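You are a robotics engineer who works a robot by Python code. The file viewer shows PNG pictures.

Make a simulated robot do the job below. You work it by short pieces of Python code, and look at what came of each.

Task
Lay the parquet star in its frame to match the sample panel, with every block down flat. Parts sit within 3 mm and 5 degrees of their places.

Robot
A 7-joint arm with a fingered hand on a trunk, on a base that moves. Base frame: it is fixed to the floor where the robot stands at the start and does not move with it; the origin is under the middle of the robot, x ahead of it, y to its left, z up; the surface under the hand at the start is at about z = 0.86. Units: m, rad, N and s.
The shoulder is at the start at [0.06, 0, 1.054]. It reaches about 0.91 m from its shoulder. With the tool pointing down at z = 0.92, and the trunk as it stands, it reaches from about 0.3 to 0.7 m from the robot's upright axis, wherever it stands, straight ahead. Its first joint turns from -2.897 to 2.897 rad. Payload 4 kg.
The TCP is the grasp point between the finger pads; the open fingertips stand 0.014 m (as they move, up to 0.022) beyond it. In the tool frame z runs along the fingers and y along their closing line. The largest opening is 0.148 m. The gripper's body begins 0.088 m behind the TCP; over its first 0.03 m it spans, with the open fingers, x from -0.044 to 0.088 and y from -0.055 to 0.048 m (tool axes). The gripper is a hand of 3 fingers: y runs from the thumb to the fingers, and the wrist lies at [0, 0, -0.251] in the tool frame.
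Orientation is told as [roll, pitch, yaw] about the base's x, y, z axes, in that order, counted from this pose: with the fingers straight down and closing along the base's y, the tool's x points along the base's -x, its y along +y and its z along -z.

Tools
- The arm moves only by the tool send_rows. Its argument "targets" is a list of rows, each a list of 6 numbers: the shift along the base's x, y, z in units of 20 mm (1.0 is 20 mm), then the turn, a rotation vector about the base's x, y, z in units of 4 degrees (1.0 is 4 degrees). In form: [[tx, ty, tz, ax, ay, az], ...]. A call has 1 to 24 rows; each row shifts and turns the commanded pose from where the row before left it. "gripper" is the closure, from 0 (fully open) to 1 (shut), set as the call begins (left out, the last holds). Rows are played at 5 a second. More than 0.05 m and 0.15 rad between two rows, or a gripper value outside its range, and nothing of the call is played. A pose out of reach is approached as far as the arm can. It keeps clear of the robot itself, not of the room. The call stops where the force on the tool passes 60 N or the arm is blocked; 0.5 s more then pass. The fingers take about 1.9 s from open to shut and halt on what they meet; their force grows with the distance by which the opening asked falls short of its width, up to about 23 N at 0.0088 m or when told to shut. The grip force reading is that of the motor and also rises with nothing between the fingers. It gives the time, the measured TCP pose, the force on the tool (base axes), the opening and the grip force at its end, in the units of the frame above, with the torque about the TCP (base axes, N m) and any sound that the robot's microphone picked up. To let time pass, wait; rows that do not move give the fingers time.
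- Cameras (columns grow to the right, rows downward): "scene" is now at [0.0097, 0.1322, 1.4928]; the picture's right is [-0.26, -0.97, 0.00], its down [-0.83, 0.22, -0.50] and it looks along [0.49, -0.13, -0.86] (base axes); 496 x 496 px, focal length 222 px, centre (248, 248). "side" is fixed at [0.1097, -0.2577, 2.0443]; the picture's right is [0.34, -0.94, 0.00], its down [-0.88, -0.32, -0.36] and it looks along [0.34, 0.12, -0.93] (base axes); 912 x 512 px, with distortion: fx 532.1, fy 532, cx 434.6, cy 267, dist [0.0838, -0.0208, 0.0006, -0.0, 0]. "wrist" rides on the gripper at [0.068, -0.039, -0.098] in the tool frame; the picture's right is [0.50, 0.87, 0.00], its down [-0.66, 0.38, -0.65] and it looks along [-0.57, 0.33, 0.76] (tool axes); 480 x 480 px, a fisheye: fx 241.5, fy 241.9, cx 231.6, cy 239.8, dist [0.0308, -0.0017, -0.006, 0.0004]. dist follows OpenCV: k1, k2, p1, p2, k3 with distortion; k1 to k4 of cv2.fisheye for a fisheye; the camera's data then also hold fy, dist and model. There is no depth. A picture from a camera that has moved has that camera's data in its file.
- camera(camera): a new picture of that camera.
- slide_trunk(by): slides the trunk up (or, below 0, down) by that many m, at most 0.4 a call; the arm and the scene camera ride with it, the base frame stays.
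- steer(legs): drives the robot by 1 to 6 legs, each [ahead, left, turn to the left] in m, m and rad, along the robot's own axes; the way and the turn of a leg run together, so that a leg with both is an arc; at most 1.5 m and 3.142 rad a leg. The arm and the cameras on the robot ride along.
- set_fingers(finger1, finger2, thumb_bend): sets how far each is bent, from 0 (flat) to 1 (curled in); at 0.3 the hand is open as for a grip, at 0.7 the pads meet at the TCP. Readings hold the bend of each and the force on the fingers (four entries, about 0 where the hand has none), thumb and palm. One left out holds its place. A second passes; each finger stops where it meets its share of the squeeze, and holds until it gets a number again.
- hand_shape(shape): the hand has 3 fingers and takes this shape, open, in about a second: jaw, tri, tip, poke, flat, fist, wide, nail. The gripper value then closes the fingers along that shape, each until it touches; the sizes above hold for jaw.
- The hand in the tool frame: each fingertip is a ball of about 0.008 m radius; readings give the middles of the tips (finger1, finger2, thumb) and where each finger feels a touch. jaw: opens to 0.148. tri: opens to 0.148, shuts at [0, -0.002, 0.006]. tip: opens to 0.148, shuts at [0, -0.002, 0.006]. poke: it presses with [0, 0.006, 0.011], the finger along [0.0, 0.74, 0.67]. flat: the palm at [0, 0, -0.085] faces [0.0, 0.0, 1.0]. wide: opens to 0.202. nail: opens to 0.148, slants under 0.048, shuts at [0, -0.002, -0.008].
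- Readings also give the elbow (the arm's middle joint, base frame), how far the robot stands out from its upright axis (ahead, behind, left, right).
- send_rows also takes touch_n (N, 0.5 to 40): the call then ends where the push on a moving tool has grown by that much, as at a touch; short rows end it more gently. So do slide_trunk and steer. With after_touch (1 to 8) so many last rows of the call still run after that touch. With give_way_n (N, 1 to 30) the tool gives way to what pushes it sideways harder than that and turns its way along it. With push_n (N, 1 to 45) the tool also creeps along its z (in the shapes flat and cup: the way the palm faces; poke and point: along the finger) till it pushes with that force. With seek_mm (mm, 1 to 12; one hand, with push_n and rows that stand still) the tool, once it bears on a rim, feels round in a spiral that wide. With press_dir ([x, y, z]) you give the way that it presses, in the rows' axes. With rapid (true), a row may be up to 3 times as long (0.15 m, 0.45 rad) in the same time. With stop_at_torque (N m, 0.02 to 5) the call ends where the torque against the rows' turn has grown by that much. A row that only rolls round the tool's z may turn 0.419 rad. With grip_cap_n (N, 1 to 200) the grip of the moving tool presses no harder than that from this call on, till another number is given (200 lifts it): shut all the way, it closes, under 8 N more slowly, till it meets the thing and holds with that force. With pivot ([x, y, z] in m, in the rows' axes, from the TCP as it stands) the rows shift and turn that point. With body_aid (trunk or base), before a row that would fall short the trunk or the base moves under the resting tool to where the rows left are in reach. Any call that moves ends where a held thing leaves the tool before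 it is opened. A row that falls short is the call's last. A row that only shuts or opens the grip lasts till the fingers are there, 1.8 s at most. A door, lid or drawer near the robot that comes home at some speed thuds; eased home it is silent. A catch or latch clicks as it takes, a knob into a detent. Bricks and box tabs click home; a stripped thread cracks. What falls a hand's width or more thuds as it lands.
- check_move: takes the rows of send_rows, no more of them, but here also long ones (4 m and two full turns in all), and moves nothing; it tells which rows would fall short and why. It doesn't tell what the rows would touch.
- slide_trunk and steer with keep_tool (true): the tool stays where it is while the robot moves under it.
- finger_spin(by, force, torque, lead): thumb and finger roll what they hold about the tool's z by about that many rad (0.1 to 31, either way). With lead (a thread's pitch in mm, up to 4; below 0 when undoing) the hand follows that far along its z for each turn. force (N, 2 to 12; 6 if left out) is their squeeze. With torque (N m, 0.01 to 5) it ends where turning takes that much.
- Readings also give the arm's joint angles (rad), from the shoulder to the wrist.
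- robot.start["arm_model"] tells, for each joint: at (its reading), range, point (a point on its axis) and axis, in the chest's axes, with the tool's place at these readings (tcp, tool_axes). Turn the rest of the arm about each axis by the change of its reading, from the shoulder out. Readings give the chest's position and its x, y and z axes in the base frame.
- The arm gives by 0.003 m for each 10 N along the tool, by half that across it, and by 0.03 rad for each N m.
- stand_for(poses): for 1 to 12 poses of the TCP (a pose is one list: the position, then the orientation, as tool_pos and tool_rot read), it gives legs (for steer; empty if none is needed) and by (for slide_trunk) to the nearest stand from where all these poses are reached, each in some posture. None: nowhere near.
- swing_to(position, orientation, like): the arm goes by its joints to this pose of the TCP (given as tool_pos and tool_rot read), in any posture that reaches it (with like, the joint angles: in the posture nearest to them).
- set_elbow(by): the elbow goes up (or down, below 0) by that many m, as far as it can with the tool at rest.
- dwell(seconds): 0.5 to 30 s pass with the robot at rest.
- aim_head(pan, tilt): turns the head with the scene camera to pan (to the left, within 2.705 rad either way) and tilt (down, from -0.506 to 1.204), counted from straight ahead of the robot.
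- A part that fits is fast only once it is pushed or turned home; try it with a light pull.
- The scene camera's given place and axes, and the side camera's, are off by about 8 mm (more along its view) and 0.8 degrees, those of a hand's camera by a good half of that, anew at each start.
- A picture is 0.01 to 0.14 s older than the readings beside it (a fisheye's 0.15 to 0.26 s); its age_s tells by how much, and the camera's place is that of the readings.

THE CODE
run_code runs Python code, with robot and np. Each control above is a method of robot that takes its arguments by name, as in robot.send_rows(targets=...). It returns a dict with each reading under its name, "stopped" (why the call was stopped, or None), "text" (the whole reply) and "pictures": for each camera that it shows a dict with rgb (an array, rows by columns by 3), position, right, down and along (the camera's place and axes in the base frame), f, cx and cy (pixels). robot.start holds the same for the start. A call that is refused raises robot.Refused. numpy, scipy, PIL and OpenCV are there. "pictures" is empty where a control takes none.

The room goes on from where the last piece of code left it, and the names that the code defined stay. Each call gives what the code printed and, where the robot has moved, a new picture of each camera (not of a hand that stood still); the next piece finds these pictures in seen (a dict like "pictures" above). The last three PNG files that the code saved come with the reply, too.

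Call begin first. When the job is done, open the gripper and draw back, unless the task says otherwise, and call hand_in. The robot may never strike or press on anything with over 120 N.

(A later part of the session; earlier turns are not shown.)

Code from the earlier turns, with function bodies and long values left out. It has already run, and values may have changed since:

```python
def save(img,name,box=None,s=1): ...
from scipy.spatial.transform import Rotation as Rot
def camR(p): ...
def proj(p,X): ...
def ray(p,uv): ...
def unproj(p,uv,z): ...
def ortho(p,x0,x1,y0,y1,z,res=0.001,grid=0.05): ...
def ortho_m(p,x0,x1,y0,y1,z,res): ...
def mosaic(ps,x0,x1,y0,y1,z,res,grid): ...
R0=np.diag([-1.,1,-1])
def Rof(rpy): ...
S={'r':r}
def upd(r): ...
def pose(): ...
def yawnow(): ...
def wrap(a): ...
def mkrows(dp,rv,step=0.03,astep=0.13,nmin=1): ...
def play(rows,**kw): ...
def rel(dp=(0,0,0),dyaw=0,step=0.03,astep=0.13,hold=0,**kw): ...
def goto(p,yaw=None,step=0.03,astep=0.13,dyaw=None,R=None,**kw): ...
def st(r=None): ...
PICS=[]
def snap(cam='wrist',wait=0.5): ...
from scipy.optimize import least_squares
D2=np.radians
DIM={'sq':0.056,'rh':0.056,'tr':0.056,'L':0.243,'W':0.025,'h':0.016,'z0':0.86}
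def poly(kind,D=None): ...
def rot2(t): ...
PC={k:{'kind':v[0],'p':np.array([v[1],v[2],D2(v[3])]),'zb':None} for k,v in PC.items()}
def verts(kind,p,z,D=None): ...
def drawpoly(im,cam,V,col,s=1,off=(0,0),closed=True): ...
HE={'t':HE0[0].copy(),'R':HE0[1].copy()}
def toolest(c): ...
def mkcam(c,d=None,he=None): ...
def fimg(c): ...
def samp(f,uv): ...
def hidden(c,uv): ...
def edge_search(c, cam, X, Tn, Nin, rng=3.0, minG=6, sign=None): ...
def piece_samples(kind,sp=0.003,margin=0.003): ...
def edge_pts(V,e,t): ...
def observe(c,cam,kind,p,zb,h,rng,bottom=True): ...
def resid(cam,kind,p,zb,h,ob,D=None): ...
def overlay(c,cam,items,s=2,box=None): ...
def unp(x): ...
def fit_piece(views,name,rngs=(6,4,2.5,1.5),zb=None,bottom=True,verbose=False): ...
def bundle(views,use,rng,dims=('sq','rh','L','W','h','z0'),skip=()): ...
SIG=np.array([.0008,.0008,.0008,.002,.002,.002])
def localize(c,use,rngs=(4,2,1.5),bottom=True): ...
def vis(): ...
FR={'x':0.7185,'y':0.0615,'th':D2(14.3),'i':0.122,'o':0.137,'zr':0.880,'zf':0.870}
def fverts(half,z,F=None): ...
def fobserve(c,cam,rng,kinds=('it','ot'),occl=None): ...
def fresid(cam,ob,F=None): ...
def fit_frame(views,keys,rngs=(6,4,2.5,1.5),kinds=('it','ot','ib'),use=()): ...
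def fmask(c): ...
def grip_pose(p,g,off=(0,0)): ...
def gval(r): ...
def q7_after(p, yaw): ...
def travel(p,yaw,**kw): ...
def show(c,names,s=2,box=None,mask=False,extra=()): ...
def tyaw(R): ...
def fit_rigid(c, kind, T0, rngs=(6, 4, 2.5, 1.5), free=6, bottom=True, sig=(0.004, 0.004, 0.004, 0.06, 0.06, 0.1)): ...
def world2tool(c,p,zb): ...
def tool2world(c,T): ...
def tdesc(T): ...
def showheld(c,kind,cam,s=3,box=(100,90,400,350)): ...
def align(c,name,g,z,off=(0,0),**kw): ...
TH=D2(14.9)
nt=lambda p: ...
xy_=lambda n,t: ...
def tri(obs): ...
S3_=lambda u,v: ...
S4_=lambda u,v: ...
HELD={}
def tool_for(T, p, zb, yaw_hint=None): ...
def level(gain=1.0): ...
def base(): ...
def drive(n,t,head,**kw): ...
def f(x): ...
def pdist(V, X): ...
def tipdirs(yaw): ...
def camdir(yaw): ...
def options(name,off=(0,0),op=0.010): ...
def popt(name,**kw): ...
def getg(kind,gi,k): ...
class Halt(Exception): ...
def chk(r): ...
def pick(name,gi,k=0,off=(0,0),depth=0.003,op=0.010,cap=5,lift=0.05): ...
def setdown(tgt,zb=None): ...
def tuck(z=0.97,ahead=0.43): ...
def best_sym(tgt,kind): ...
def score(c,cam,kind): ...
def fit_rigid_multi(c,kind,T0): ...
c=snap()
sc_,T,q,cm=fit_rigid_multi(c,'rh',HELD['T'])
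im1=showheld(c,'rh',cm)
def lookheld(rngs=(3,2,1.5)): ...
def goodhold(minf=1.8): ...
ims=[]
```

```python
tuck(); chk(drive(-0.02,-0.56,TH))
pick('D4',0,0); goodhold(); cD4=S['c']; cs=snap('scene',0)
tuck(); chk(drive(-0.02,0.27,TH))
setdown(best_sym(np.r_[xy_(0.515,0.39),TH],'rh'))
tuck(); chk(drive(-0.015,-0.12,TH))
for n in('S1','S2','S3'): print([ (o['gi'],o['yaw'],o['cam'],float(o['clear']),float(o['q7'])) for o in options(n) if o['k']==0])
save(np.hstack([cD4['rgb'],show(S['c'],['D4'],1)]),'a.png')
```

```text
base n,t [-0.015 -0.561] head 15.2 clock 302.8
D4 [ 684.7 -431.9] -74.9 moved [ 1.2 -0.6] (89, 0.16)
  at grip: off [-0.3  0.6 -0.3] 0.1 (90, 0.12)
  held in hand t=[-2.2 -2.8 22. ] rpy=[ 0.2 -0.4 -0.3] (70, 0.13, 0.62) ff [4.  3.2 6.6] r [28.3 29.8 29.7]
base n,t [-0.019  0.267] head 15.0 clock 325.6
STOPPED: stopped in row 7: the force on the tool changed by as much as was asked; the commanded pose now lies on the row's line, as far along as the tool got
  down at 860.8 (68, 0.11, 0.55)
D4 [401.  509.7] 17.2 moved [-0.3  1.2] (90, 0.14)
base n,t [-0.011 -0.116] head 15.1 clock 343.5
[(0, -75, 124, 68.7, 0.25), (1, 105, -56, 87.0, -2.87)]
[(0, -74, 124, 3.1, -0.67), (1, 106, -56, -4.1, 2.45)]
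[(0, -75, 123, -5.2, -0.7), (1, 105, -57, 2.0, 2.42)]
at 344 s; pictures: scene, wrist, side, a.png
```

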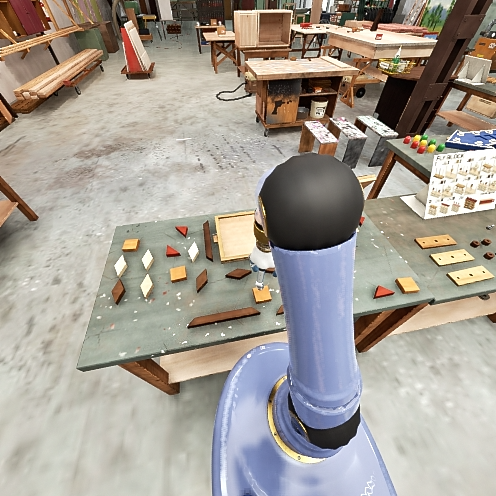

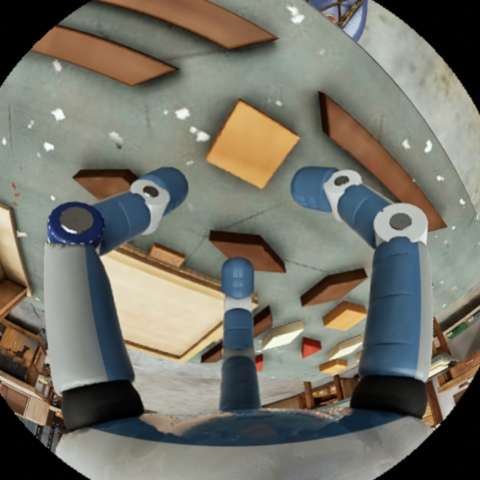

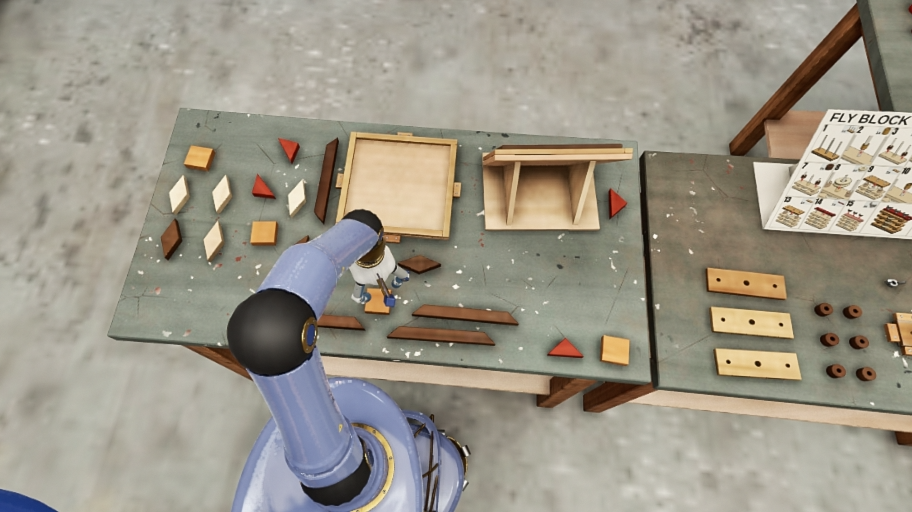

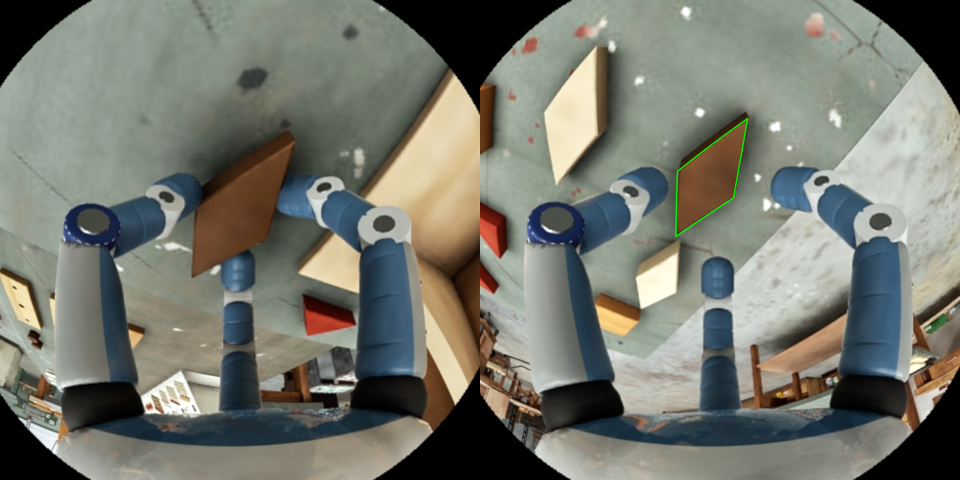

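```python
A_=0.056; HB=A_*(2+np.sqrt(2))/2
def slot(kind,k,out=0.0,sgn=1):
    ph=k*np.pi/2
    if kind=='st': p,th=np.array([HB+0.013+out,0]),np.pi/2
    if kind=='tr': p,th=np.array([HB-0.0005+out,0]),np.pi/2
    if kind=='sq': p,th=np.array([1,1])*(HB-A_/2+out),0
    if kind=='rh': th=sgn*np.pi/8; p=np.array([np.cos(th),np.sin(th)])*(A_*np.cos(np.pi/8)+out)
    return np.r_[rot2(FR['th']+ph)@p+[FR['x'],FR['y']],wrap(FR['th']+ph+th)]
def prism(V,z0,z1,m=0.0):
    V=V[:,:2]; E=np.roll(V,-1,0)-V; N=np.c_[E[:,1],-E[:,0]]/np.linalg.norm(E,axis=1)[:,None]
    return np.vstack([np.c_[N,np.zeros(len(V))],[0,0,1],[0,0,-1]]),np.r_[(N*V).sum(1)+m,z1,-z0]
def hits(pr,X,C):
    N,d=pr; D=C-X; den=D@N.T; num=d-X@N.T
    with np.errstate(divide='ignore',invalid='ignore'): t=num/den
    lo=np.where(den<0,t,0).max(1); hi=np.where(den>0,t,1).min(1)
    return np.maximum(lo,0)<np.minimum(hi,1)
def rim_prisms():
    I=fverts(FR['i'],0); O=fverts(FR['o'],0)
    return [prism(np.array([O[k],O[(k+1)%4],I[(k+1)%4],I[k]]),0.86,FR['zr']+0.0005,0.001) for k in range(4)]
def placed(): return [n for n,v in PC.items() if v['zb'] is not None and n!=HELD.get('name')]
def held_prism(c,m=0.002):
    N,d=prism(poly(PC[HELD['name']]['kind']),-m,DIM['h']+m,m); cam=mkcam(c); R=cam['tR']@HELD['T'][0]; t=cam['tp']+cam['tR']@HELD['T'][1]
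    N=N@R.T; return N,d+N@t
def scene_obs(c,cam,rng,names,held=True,frame=True):
    h=DIM['h']; PR={n:prism(verts(PC[n]['kind'],PC[n]['p'],0),PC[n]['zb'],PC[n]['zb']+h-0.0003,0.001) for n in placed()}
    HP=[held_prism(c)] if (held and HELD) else []; RP=rim_prisms(); C=cam['position']
    def occ(X,prs): 
        o=np.zeros(len(X),bool)
        for pr in prs: o|=hits(pr,X,C)
        return o
    fo=fobserve(c,cam,rng,occl=lambda X,cam:occ(X,list(PR.values())+HP)) if frame else {}
    po={}
    for n in names:
        pc=PC[n]; kind=pc['kind']; zb=pc['zb'] or DIM['z0']; e,t=piece_samples(kind)
        Xt,T,N=edge_pts(verts(kind,pc['p'],zb+h),e,t); v=C-Xt
        face=(v*-N).sum(1)>0; front=(-v@cam['along'])/np.linalg.norm(v,axis=1)>0.5
        ut=proj(cam,Xt); tg=proj(cam,Xt+T*1e-4)-ut; tg/=np.linalg.norm(tg,axis=1)[:,None]; db=proj(cam,Xt-[0,0,h])-ut; wid=np.abs(db[:,0]*tg[:,1]-db[:,1]*tg[:,0])
        oth=[m for m in placed() if m!=n]; nb=np.zeros(len(e),bool); nbright=np.zeros(len(e),bool)
        for m in oth:
            near=pdist(verts(PC[m]['kind'],PC[m]['p'],0),(Xt-N*0.003)[:,:2])<0.001; nb|=near
            if LUM[m[:2] if m[:2]=='SQ' else m[0]]>LUM[n[:2] if n[:2]=='SQ' else n[0]]: nbright|=near
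        m1,n1,ok1,g1=edge_search(c,cam,Xt,T,N,rng); m2,n2,ok2,g2=edge_search(c,cam,Xt,T,N,rng,sign=[1,0.8,0.6])
        sg=nb|(face&(wid>3.5)); m1[sg]=m2[sg]; ok1[sg]=ok2[sg]
        ok=ok1&front&~occ(Xt,HP)&~(face&(wid<3.5)&(wid>0.5)&~nb)&~nbright
        po[n]=[e[ok],t[ok],np.ones(ok.sum()),m1[ok],n1[ok]]
    return fo,po
LUM={'C':3,'SQ':2,'T':1,'D':0,'S':0}
def loc_frame(c,names=None,rngs=(4,2,1.5),free=(),sigp=(0.001,0.001,0.02)):
    names=placed() if names is None else names
    d=c.get('d',np.zeros(6)).copy(); free=list(free); P0={n:PC[n]['p'].copy() for n in free}
    for rng in rngs:
        fo,po=scene_obs(c,mkcam(c,d),rng,names)
        def f(x):
            cam=mkcam(c,x[:6]); pp=dict(zip(free,x[6:].reshape(-1,3)))
            return np.concatenate([fresid(cam,fo)]+[resid(cam,PC[n]['kind'],pp.get(n,PC[n]['p']),PC[n]['zb'] or DIM['z0'],DIM['h'],ob)*0.8 for n,ob in po.items()]+[x[:6]/SIG*0.7]+[(pp[n]-P0[n])/sigp*0.5 for n in free])
        s=least_squares(f,np.r_[d,np.ravel([PC[n]['p'] for n in free])],x_scale=0.001,loss='soft_l1',f_scale=max(0.3,rng/6),max_nfev=25); d=s.x[:6]
        for i,n in enumerate(free): PC[n]['p']=s.x[6+3*i:9+3*i].copy()
    c['d']=d; c['fo']=fo; c['po']=po
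    nf=sum(len(v[0]) for v in fo.values()); npc=sum(len(v[0]) for v in po.values())
    return nf,npc,round(float(np.median(np.abs(s.fun[:nf+npc]))),2)
def perr(p,tgt,kind):
    n={'rh':2,'sq':4}.get(kind,1); da=(p[2]-tgt[2]+np.pi/n)%(2*np.pi/n)-np.pi/n
    return np.r_[rot2(-FR['th'])@(p[:2]-tgt[:2])*1000,np.degrees(da)]
def showframe(c,s=2,box=None,extra=()):
    items=[(fverts(FR['i'],FR['zr']),(0,128,255)),(fverts(FR['o'],FR['zr']),(0,128,255))]+[(verts(PC[k]['kind'],PC[k]['p'],PC[k]['zb']+DIM['h']),(0,255,0)) for k in placed()]+list(extra)
    im=overlay(c,mkcam(c),items,s,box); b=box or (0,0,480,480)
    if HELD and 'cm' in c:
        kind=PC[HELD['name']]['kind']; drawpoly(im,c['cm'],verts(kind,np.zeros(3),DIM['h']),(255,0,255),s,b[:2])
    return im
def sight(tgt,verbose=True):
    c,q=lookheld(); ql=loc_frame(c); S['c']=c
    p,zb,tl=tool2world(c,HELD['T']); e=perr(p,tgt,PC[HELD['name']]['kind'])
    if verbose: print('  err n,t,deg',e.round(2),'above floor %.1f'%((zb-FR['zf'])*1000),'tilt',np.degrees(tl).round(1),q,ql)
    return c,p,zb,tl,e
pick('S1',0,0,depth=0.002,cap=7); goodhold(1.5); im1=showheld(S['c'],'st',S['c']['cm'],2,(0,0,480,480))
TGT=slot('st',2,0.0004); p,yaw=tool_for(HELD['T'],TGT,FR['zf']+0.03)
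chk(travel(np.r_[p[:2],0.945],yaw,step=0.02,astep=0.08)); level(); chk(goto(p,step=0.01))
sight(TGT)
save(np.hstack([im1,showframe(S['c'])]),'a.png')
```

```text
S1 [327.  115.2] -74.6 moved [0.8 1.5] (186, 0.18)
  at grip: off [-0.   0.1  0.5] -0.4 (224, 0.13)
  held in hand t=[-0.8 -8.9 22. ] rpy=[ 2.2 -0.8  1.3] (67, 0.11, 0.6) ff [6.7 2.2 8.9] r [13.3 18.8 27.8]
  err n,t,deg [-0.92 -1.87 -0.23] above floor 29.3 tilt [2. 1.] (147, 0.12, 0.57) (122, 0, 0.12)
at 363 s; pictures: scene, wrist, side, a.png
```

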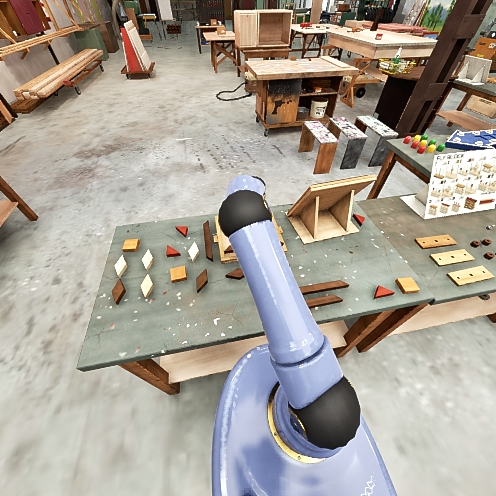

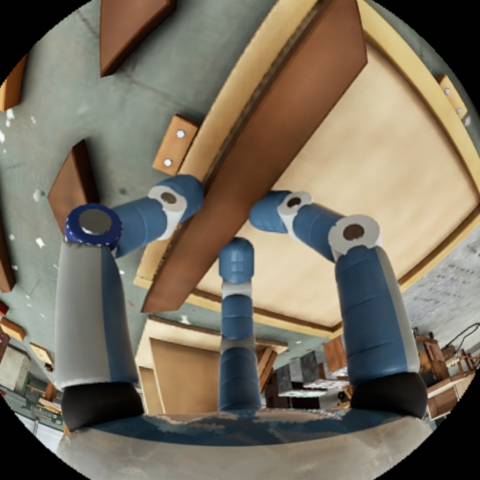

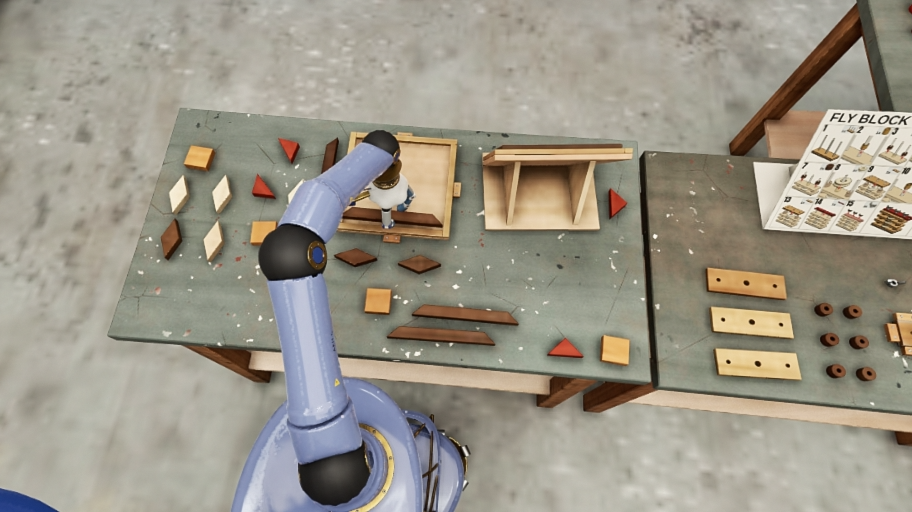

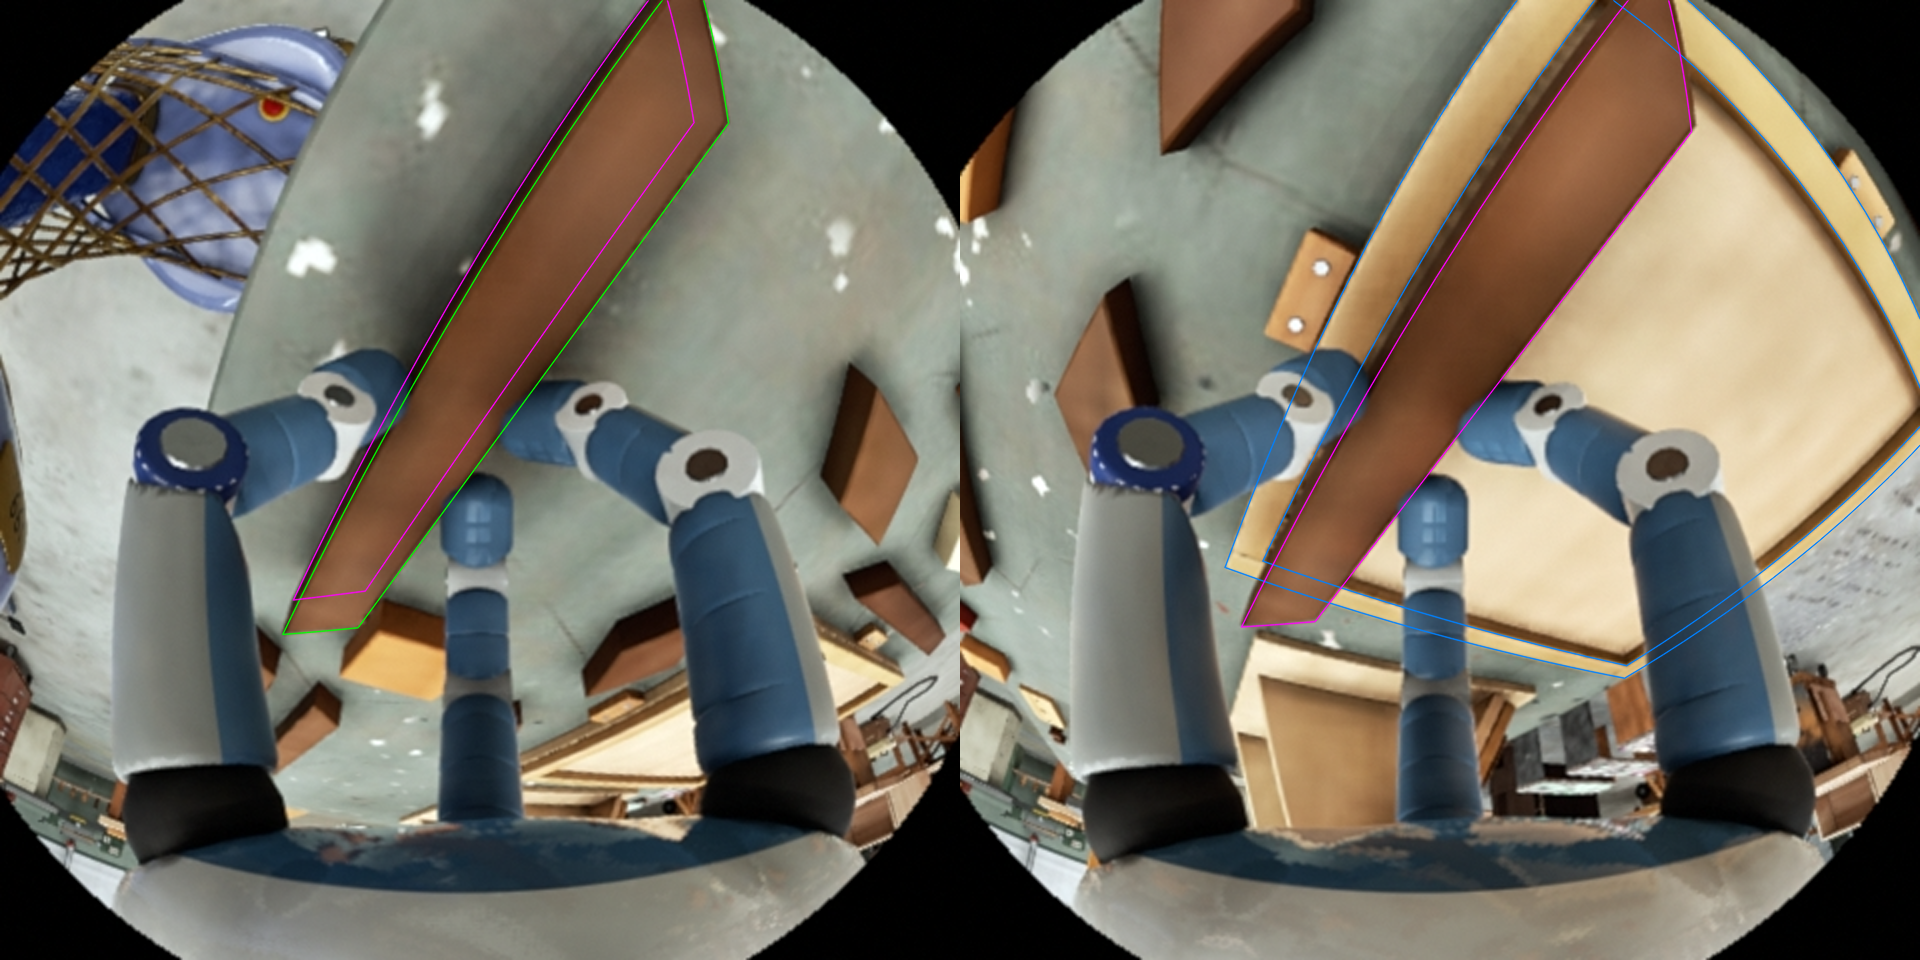

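```python
def corr(c,p,zb,tl,tgt,zgoal,e,do_tilt=True,gain=1.0,**kw):
    cam=mkcam(c); Rb=cam['tR']@HELD['T'][0]; pb=np.r_[p[:2],zb]
    Rt=Rot.from_euler('z',p[2]-D2(e[2])).as_matrix()
    rv=Rot.from_matrix(Rt@Rb.T).as_rotvec()
    if not do_tilt: rv[:2]=0
    rv*=gain; dp=(np.r_[tgt[:2],zgoal]-pb)*gain+(Rot.from_rotvec(rv).as_matrix()-np.eye(3))@(cam['tp']-pb)
    return play(mkrows(dp,rv,0.004,0.03),**kw)
def verr(e,kind):
    V=poly(kind); return np.linalg.norm(e[:2])+abs(D2(e[2]))*np.linalg.norm(V,axis=1).max()*1000*0.6
def servo(tgt,hgt,tol=0.55,n=7,tilt_tol=1.0):
    kind=PC[HELD['name']]['kind']
    for i in range(n):
        c,p,zb,tl,e=sight(tgt)
        tt=np.degrees(np.abs(tl)); tbad=tt[0]>tilt_tol or tt[1]>(0.35 if kind=='st' else tilt_tol)
        if verr(e,kind)<tol and abs(zb-FR['zf']-hgt)<0.0015 and not tbad: return True
        if np.linalg.norm(e[:2])>8: raise Halt('large error')
        if i<n-1: chk(corr(c,p,zb,tl,tgt,FR['zf']+hgt,e,do_tilt=tbad,gain=1.0 if i<2 else 0.7))
    return False
print(servo(TGT,0.014)); im1=showframe(S['c'])
r=play(mkrows([0,0,-0.009],[0,0,0],0.0015),touch_n=2); st()
sight(TGT); print(S['c']['tips'])
save(np.hstack([im1,showframe(S['c'])]),'a.png')
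```

```text
err n,t,deg [-0.94 -0.21 -0.26] above floor 29.5 tilt [2.  0.9] (152, 0.12, 0.57) (122, 0, 0.14)
  err n,t,deg [-1.46 -0.99  0.33] above floor 15.1 tilt [-2.4  0.3] (187, 0.16, 0.63) (117, 0, 0.16)
  err n,t,deg [ 1.47  0.75 -0.35] above floor 12.8 tilt [ 2.2 -0.2] (143, 0.14, 0.57) (121, 0, 0.17)
  err n,t,deg [-1.64 -0.6   0.11] above floor 14.9 tilt [-3.   0.6] (196, 0.2, 0.59) (118, 0, 0.17)
  err n,t,deg [-2.02 -1.03  0.21] above floor 16.7 tilt [-5.8  0.6] (188, 0.19, 0.51) (117, 0, 0.17)
  err n,t,deg [-2.39 -1.29  0.04] above floor 16.9 tilt [-2.8 -0.1] (177, 0.25, 0.47) (109, 0, 0.22)
  err n,t,deg [-3.09 -0.87 -1.34] above floor 20.1 tilt [-3.3 -3.8] (135, 0.23, 0.39) (113, 0, 0.21)
False
STOPPED: stopped in row 6: the force on the tool changed by as much as was asked; the commanded pose now lies on the row's line, as far along as the tool got
pos [0.625, 0.0352, 0.9003] rot [0.125, -0.034, -1.339] F [0.8, -1.7, 0.9] w 0.0316 ff [6.0, 3.4, 0.0, 0.0, 10.8] q [-0.38, 0.904, -0.588, 1.48, 0.59, 0.805, -0.363]
  err n,t,deg [-1.89 -2.01 -0.16] above floor 14.2 tilt [-3.3 -0.5] (151, 0.17, 0.38) (108, 0, 0.2)
[[ 0.0102  0.0085  0.0057]
 [-0.0179  0.01    0.0042]
 [-0.0009 -0.0278  0.0057]]
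at 373 s; pictures: scene, wrist, side, a.png
```

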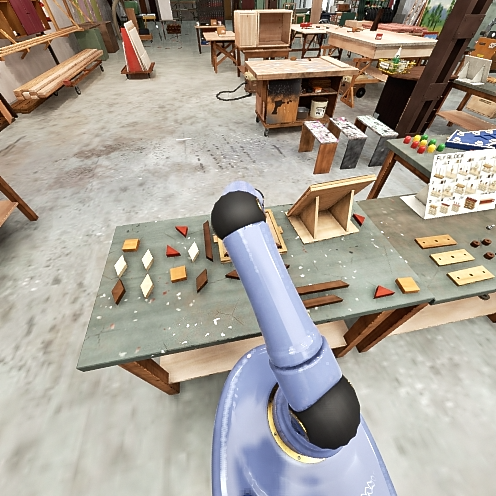

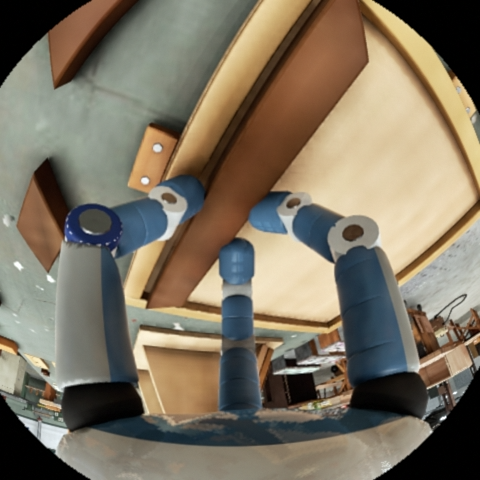

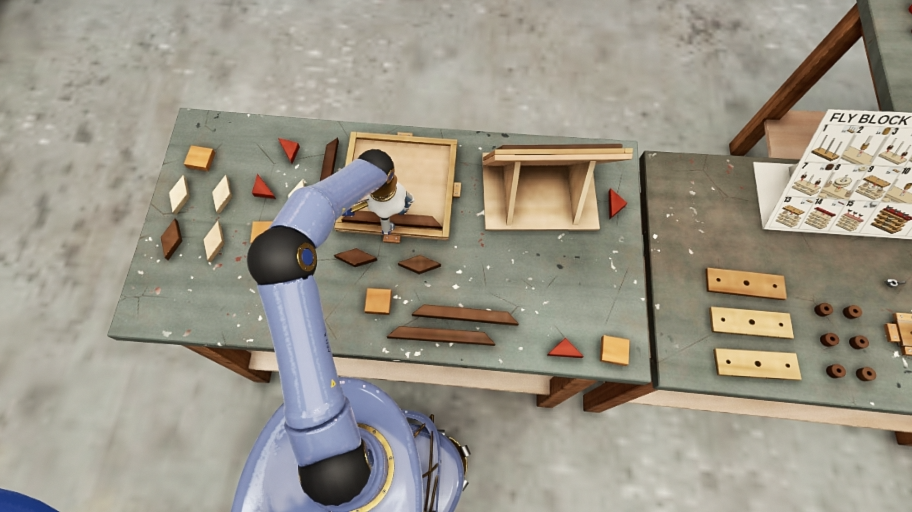

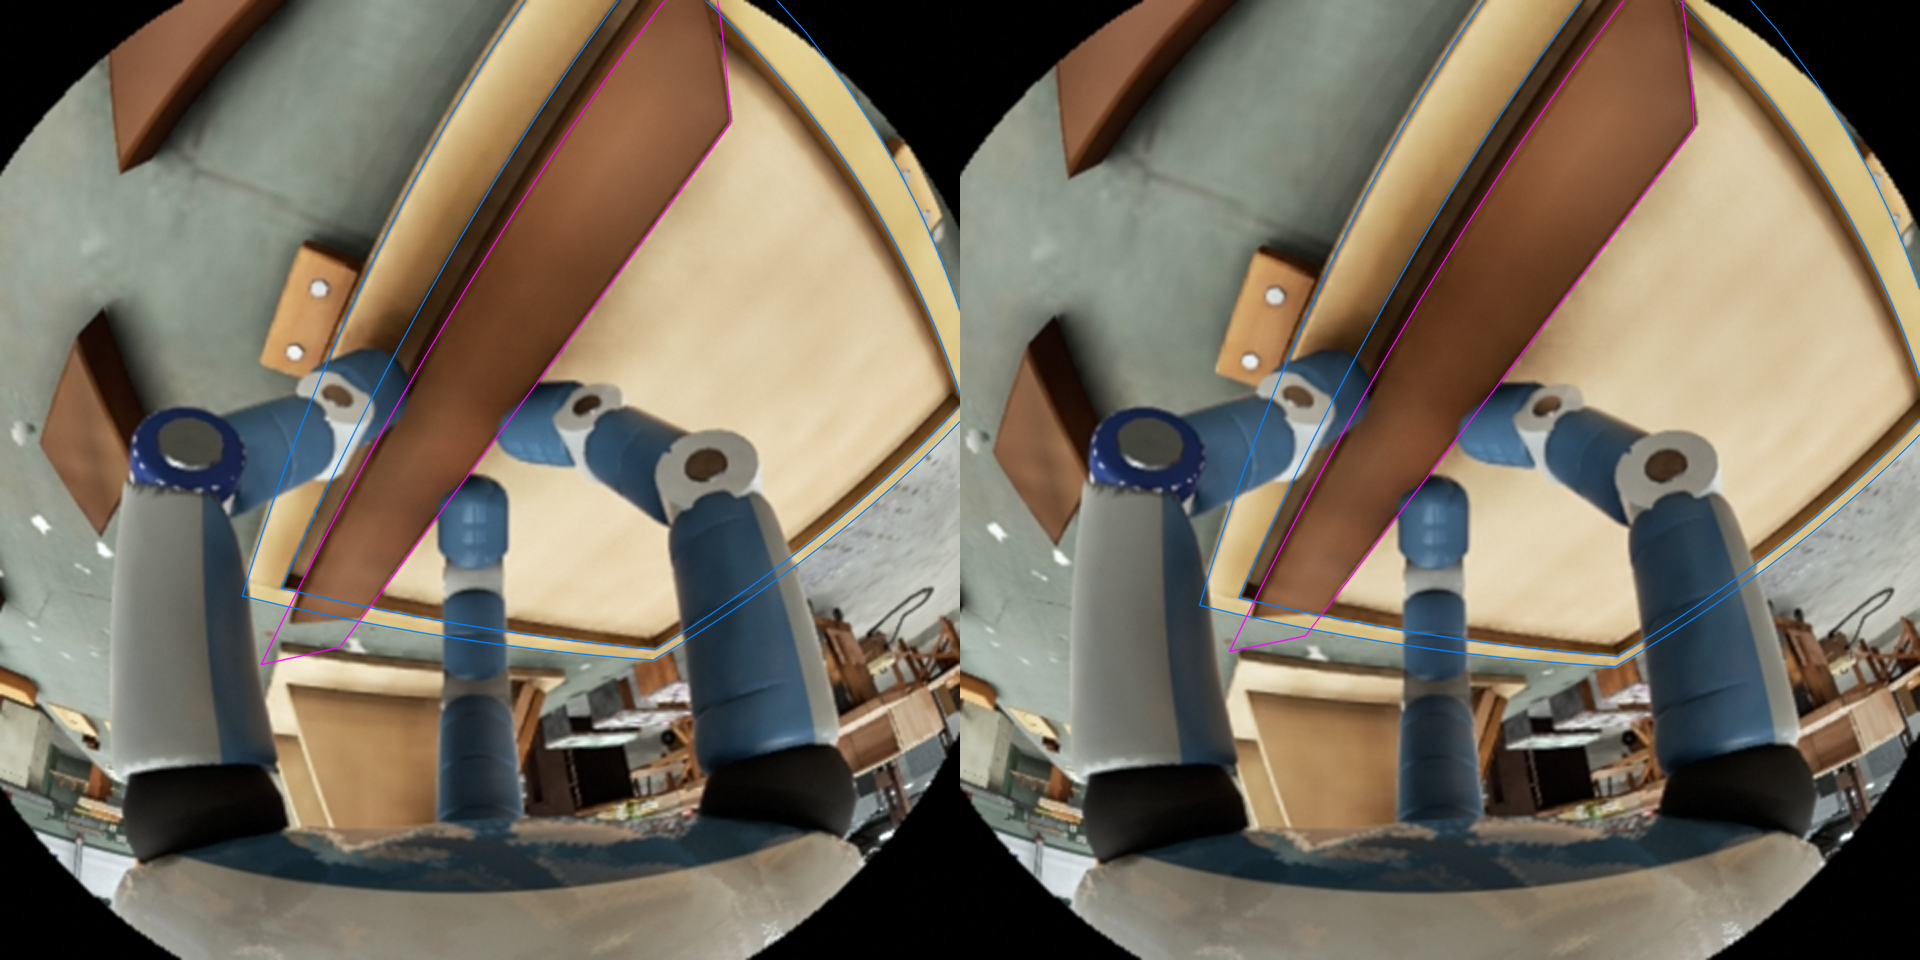

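```python
rel([0,0,0.02],step=0.005); goto(pose()[0],R=Rof([0,0,yawnow()]),astep=0.03); upd(robot.dwell(seconds=0.5)); level(); st()
def irls(fres,x0,prior,scale,k,it=6):
    # robust on image residuals only; prior(x) is a plain quadratic term
    x=x0.copy()
    for i in range(it):
        r0=fres(x); p0=prior(x); J=np.zeros((len(r0),len(x))); Jp=np.zeros((len(p0),len(x)))
        for j in range(len(x)):
            d=np.zeros(len(x)); d[j]=scale[j]*1e-2; J[:,j]=(fres(x+d)-r0)*100; Jp[:,j]=(prior(x+d)-p0)*100
        for _ in range(4):
            w=1/(1+((r0+(J@dx if _ else 0))/k)**2)
            H=J.T@(J*w[:,None])+Jp.T@Jp+1e-9*np.eye(len(x)); dx=-np.linalg.solve(H,J.T@(w*r0)+Jp.T@p0)
        x=x+dx*scale
        if np.abs(dx).max()<0.01: break
    return x,fres(x)
def fit_rigid(c,kind,T0,rngs=(6,4,2.5,1.5),bottom=True,sig=(.004,.004,.0004,.012,.012,.1),Tref=None):
    Tref=Tref or T0; h=DIM['h']; ctr=np.array([0,0,h]); Z=np.zeros(3)
    def camof(R,t):
        Rc=R.T@HE['R']; return dict(c,position=R.T@(HE['t']-t),right=Rc[:,0],down=Rc[:,1],along=Rc[:,2])
    def app(x):
        R2=Rot.from_rotvec(x[3:]).as_matrix()@Tref[0]; return R2,Tref[1]+Tref[0]@ctr+x[:3]-R2@ctr
    x=np.r_[T0[1]+T0[0]@ctr-Tref[1]-Tref[0]@ctr,Rot.from_matrix(T0[0]@Tref[0].T).as_rotvec()]
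    for i,rng in enumerate(rngs):
        ob=observe(c,camof(*app(x)),kind,Z,0,h,rng,bottom and rng<3.5)
        sg=np.array(sig)*([1,1,.3,.2,.2,1] if rng>3.5 else 1)
        x,r_=irls(lambda x:resid(camof(*app(x)),kind,Z,0,h,ob),x,lambda x:x/sg,np.array([.001]*3+[.02]*3),max(0.4,rng/3))
    R,t=app(x)
    return (R,t),(len(r_),round(float(np.median(np.abs(r_))),2) if len(r_) else 9),camof(R,t)
def fit_rigid_multi(c,kind,T0,**kw):
    best=None
    for dx,dy in[(0,0),(5,0),(-5,0),(0,5),(0,-5),(4,4),(-4,4),(4,-4),(-4,-4)]:
        T,q,cm=fit_rigid(c,kind,(T0[0],T0[1]+[dx/1000,dy/1000,0]),(6,4,2.5,1.5),**kw); sc_=score(c,cm,kind)
        if best is None or sc_>best[0]+0.02: best=(sc_,T,q,cm)
    return best
def lookheld(rngs=(3,2,1.5),bottom=True):
    kind=PC[HELD['name']]['kind']; kw=dict(Tref=HELD.setdefault('Tref',HELD['T']),bottom=bottom)
    c=snap(); T,q,cm=fit_rigid(c,kind,HELD['T'],rngs,**kw); sc_=score(c,cm,kind)
    if sc_<{'st':0.45}.get(kind,0.55):
        s2,T2,q2,cm2=fit_rigid_multi(c,kind,HELD['T'],**kw)
        if s2>sc_+0.04: print('  (refit, score %.2f -> %.2f)'%(sc_,s2)); sc_,T,q,cm=s2,T2,q2,cm2
    HELD['T']=T; c['cm']=cm; return c,q+(round(sc_,2),)
Tr=(R0.copy(),np.array([-0.0008,-0.0085,0.022])); HELD['Tref']=Tr; HELD['T']=Tr
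i0=[p['id'] for p in PICS if p is S['c']][0]
for p in PICS[i0-9:]:
    for bt in(True,False):
        T,q,cm=fit_rigid(p,'st',Tr,bottom=bt); print(p['id'],bt,tdesc(T),q,round(score(p,cm,'st'),2))
c,q=lookheld((6,4,2.5,1.5),False); print(tdesc(HELD['T']),q); loc_frame(c); save(showframe(c),'a.png')
```

```text
pos [0.6237, 0.036, 0.9208] rot [0.003, 0.001, -1.338] F [0.1, -0.03, -0.43] w 0.0315 ff [6.2, 3.1, 0.1, 0.0, 9.3] q [-0.326, 0.942, -0.588, 1.312, 0.548, 1.044, -0.314]
85 True in hand t=[-1.1 -9.3 21.7] rpy=[ 1.3 -0.4  1.4] (160, 0.21) 0.63
85 False in hand t=[-1.2 -9.6 21.5] rpy=[ 0.5 -0.2  1.6] (128, 0.18) 0.65
86 True in hand t=[-0.3 -9.8 22. ] rpy=[0.4 0.8 0.7] (167, 0.11) 0.52
86 False in hand t=[-0.4 -9.9 21.8] rpy=[0.4 1.  0.9] (125, 0.17) 0.56
87 True in hand t=[-0.2 -9.8 22. ] rpy=[0.3 0.7 0.7] (169, 0.12) 0.5
87 False in hand t=[-0.3 -9.8 21.9] rpy=[0.2 0.9 0.8] (121, 0.15) 0.52
88 True in hand t=[ -0.8 -10.3  21.2] rpy=[-0.4  1.2  1.1] (181, 0.31) 0.63
88 False in hand t=[-0.6 -9.9 21.5] rpy=[0.6 1.  1. ] (121, 0.23) 0.63
89 True in hand t=[-0.5 -9.7 21.7] rpy=[1.  0.8 0.9] (156, 0.22) 0.6
89 False in hand t=[-0.6 -9.9 21.5] rpy=[0.5 1.  1. ] (126, 0.25) 0.61
90 True in hand t=[ -0.6 -10.   21.4] rpy=[0.5 0.9 0.9] (152, 0.3) 0.62
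90 False in hand t=[-0.7 -9.9 21.5] rpy=[0.6 1.  1. ] (122, 0.24) 0.63
91 True in hand t=[-0.6 -9.7 21.7] rpy=[1.  0.8 0.9] (155, 0.18) 0.6
91 False in hand t=[-0.7 -9.9 21.6] rpy=[0.5 1.  1. ] (125, 0.23) 0.61
92 True in hand t=[-0.4 -9.8 21.9] rpy=[0.2 1.7 1. ] (168, 0.15) 0.5
92 False in hand t=[ 0.2 -9.5 22.7] rpy=[-0.6  0.4  0.3] (125, 0.27) 0.5
93 True in hand t=[-0.4 -9.8 22.2] rpy=[-0.8  1.9  2.1] (183, 0.18) 0.49
93 False in hand t=[ 0.  -9.6 22.8] rpy=[-0.6  0.8  1.6] (128, 0.32) 0.47
94 True in hand t=[ 0.5 -9.3 22.5] rpy=[-0.7  1.   1.2] (178, 0.5) 0.39
94 False in hand t=[ 0.4 -9.4 22.5] rpy=[-0.6  0.9  1. ] (118, 0.47) 0.44
in hand t=[-1.3 -9.7 21.7] rpy=[0.2 0.7 1.9] (124, 0.2, 0.58)
at 377 s; pictures: scene, wrist, side, a.png
```

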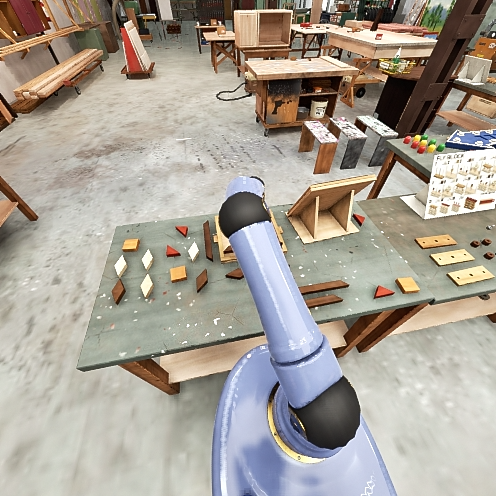

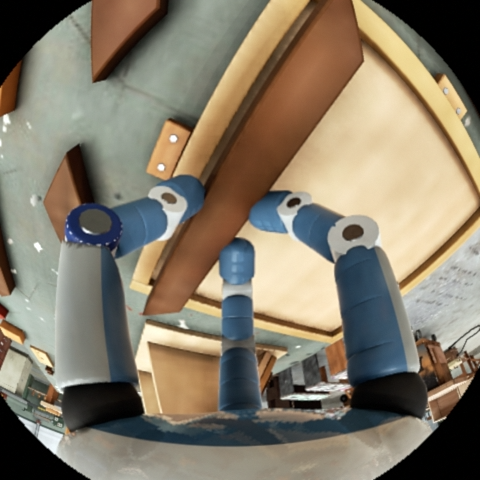

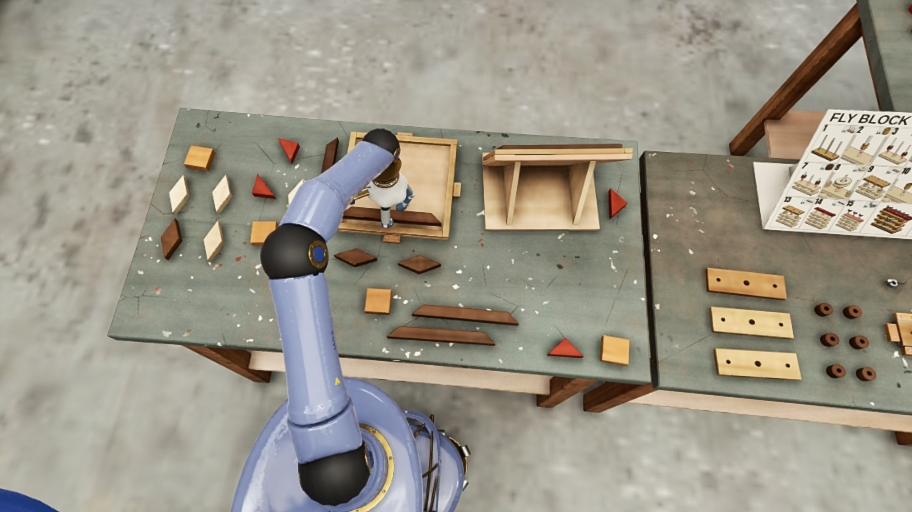

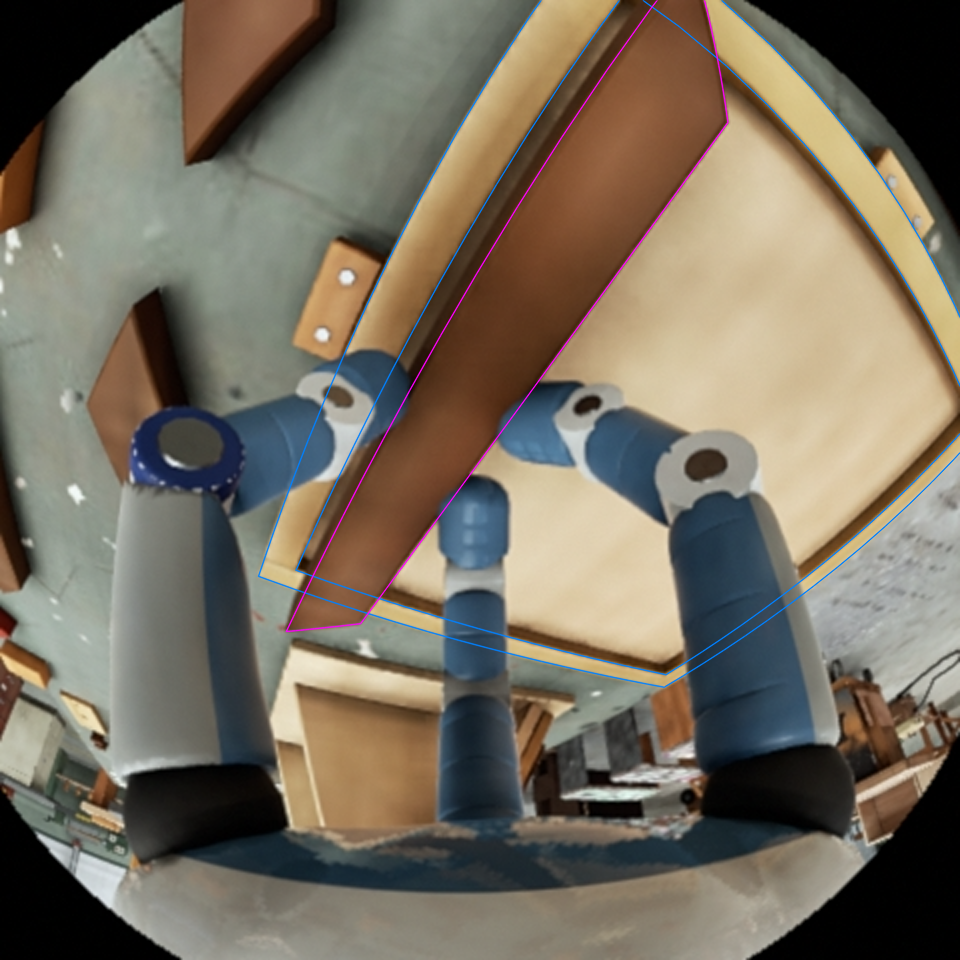

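```python
def sight(tgt,verbose=True):
    c,q=lookheld((4,2.5,1.5),bottom=False); ql=loc_frame(c); S['c']=c
    p,zb,tl=tool2world(c,HELD['T']); e=perr(p,tgt,PC[HELD['name']]['kind'])
    if verbose: print('  err',e.round(2),'h %.1f'%((zb-FR['zf'])*1000),'tilt',np.degrees(tl).round(1),q,ql)
    return c,p,zb,tl,e
def servo(tgt,hgt,tol=0.55,n=6,**kw):
    kind=PC[HELD['name']]['kind']
    for i in range(n):
        c,p,zb,tl,e=sight(tgt)
        if verr(e,kind)<tol and abs(zb-FR['zf']-hgt)<0.0015: return True
        if np.linalg.norm(e[:2])>8 or abs(e[2])>8: raise Halt('large error')
        if i<n-1: chk(corr(c,p,zb,tl,tgt,FR['zf']+hgt,e,do_tilt=False,gain=1.0 if i<2 else 0.75,**kw))
    return False
T1_=slot('st',2,-0.002)
c,p,zb,tl,e=sight(T1_); corr(c,p,zb,tl,T1_,FR['zf']+0.02,e,False)
print(servo(T1_,0.013,tol=0.9)); im1=showframe(S['c'])
r=play(mkrows([0,0,-0.009],[0,0,0],0.0015),touch_n=2); st()
sight(T1_)
save(np.hstack([im1,showframe(S['c'])]),'a.png')
```

```text
err [-0.64  1.71  0.36] h 26.1 tilt [0.1 0.9] (124, 0.18, 0.58) (141, 0, 0.14)
  err [ 0.29 -0.25  0.32] h 20.6 tilt [0.1 0.9] (124, 0.17, 0.59) (122, 0, 0.12)
  err [-0.16 -0.11 -0.15] h 12.4 tilt [0.3 0.9] (120, 0.18, 0.58) (121, 0, 0.18)
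True
STOPPED: stopped in row 6: the force on the tool changed by as much as was asked; the commanded pose now lies on the row's line, as far along as the tool got
pos [0.6249, 0.034, 0.8988] rot [-0.003, 0.004, -1.347] F [0.2, 0.0, 1.1] w 0.0315 ff [6.4, 3.1, 0.0, 0.0, 9.5] q [-0.311, 0.981, -0.569, 1.306, 0.559, 1.018, -0.312]
  err [-0.09  0.89 -0.28] h 4.9 tilt [0.5 2.2] (120, 0.24, 0.67) (116, 0, 0.18)
at 382 s; pictures: scene, wrist, side, a.png
```

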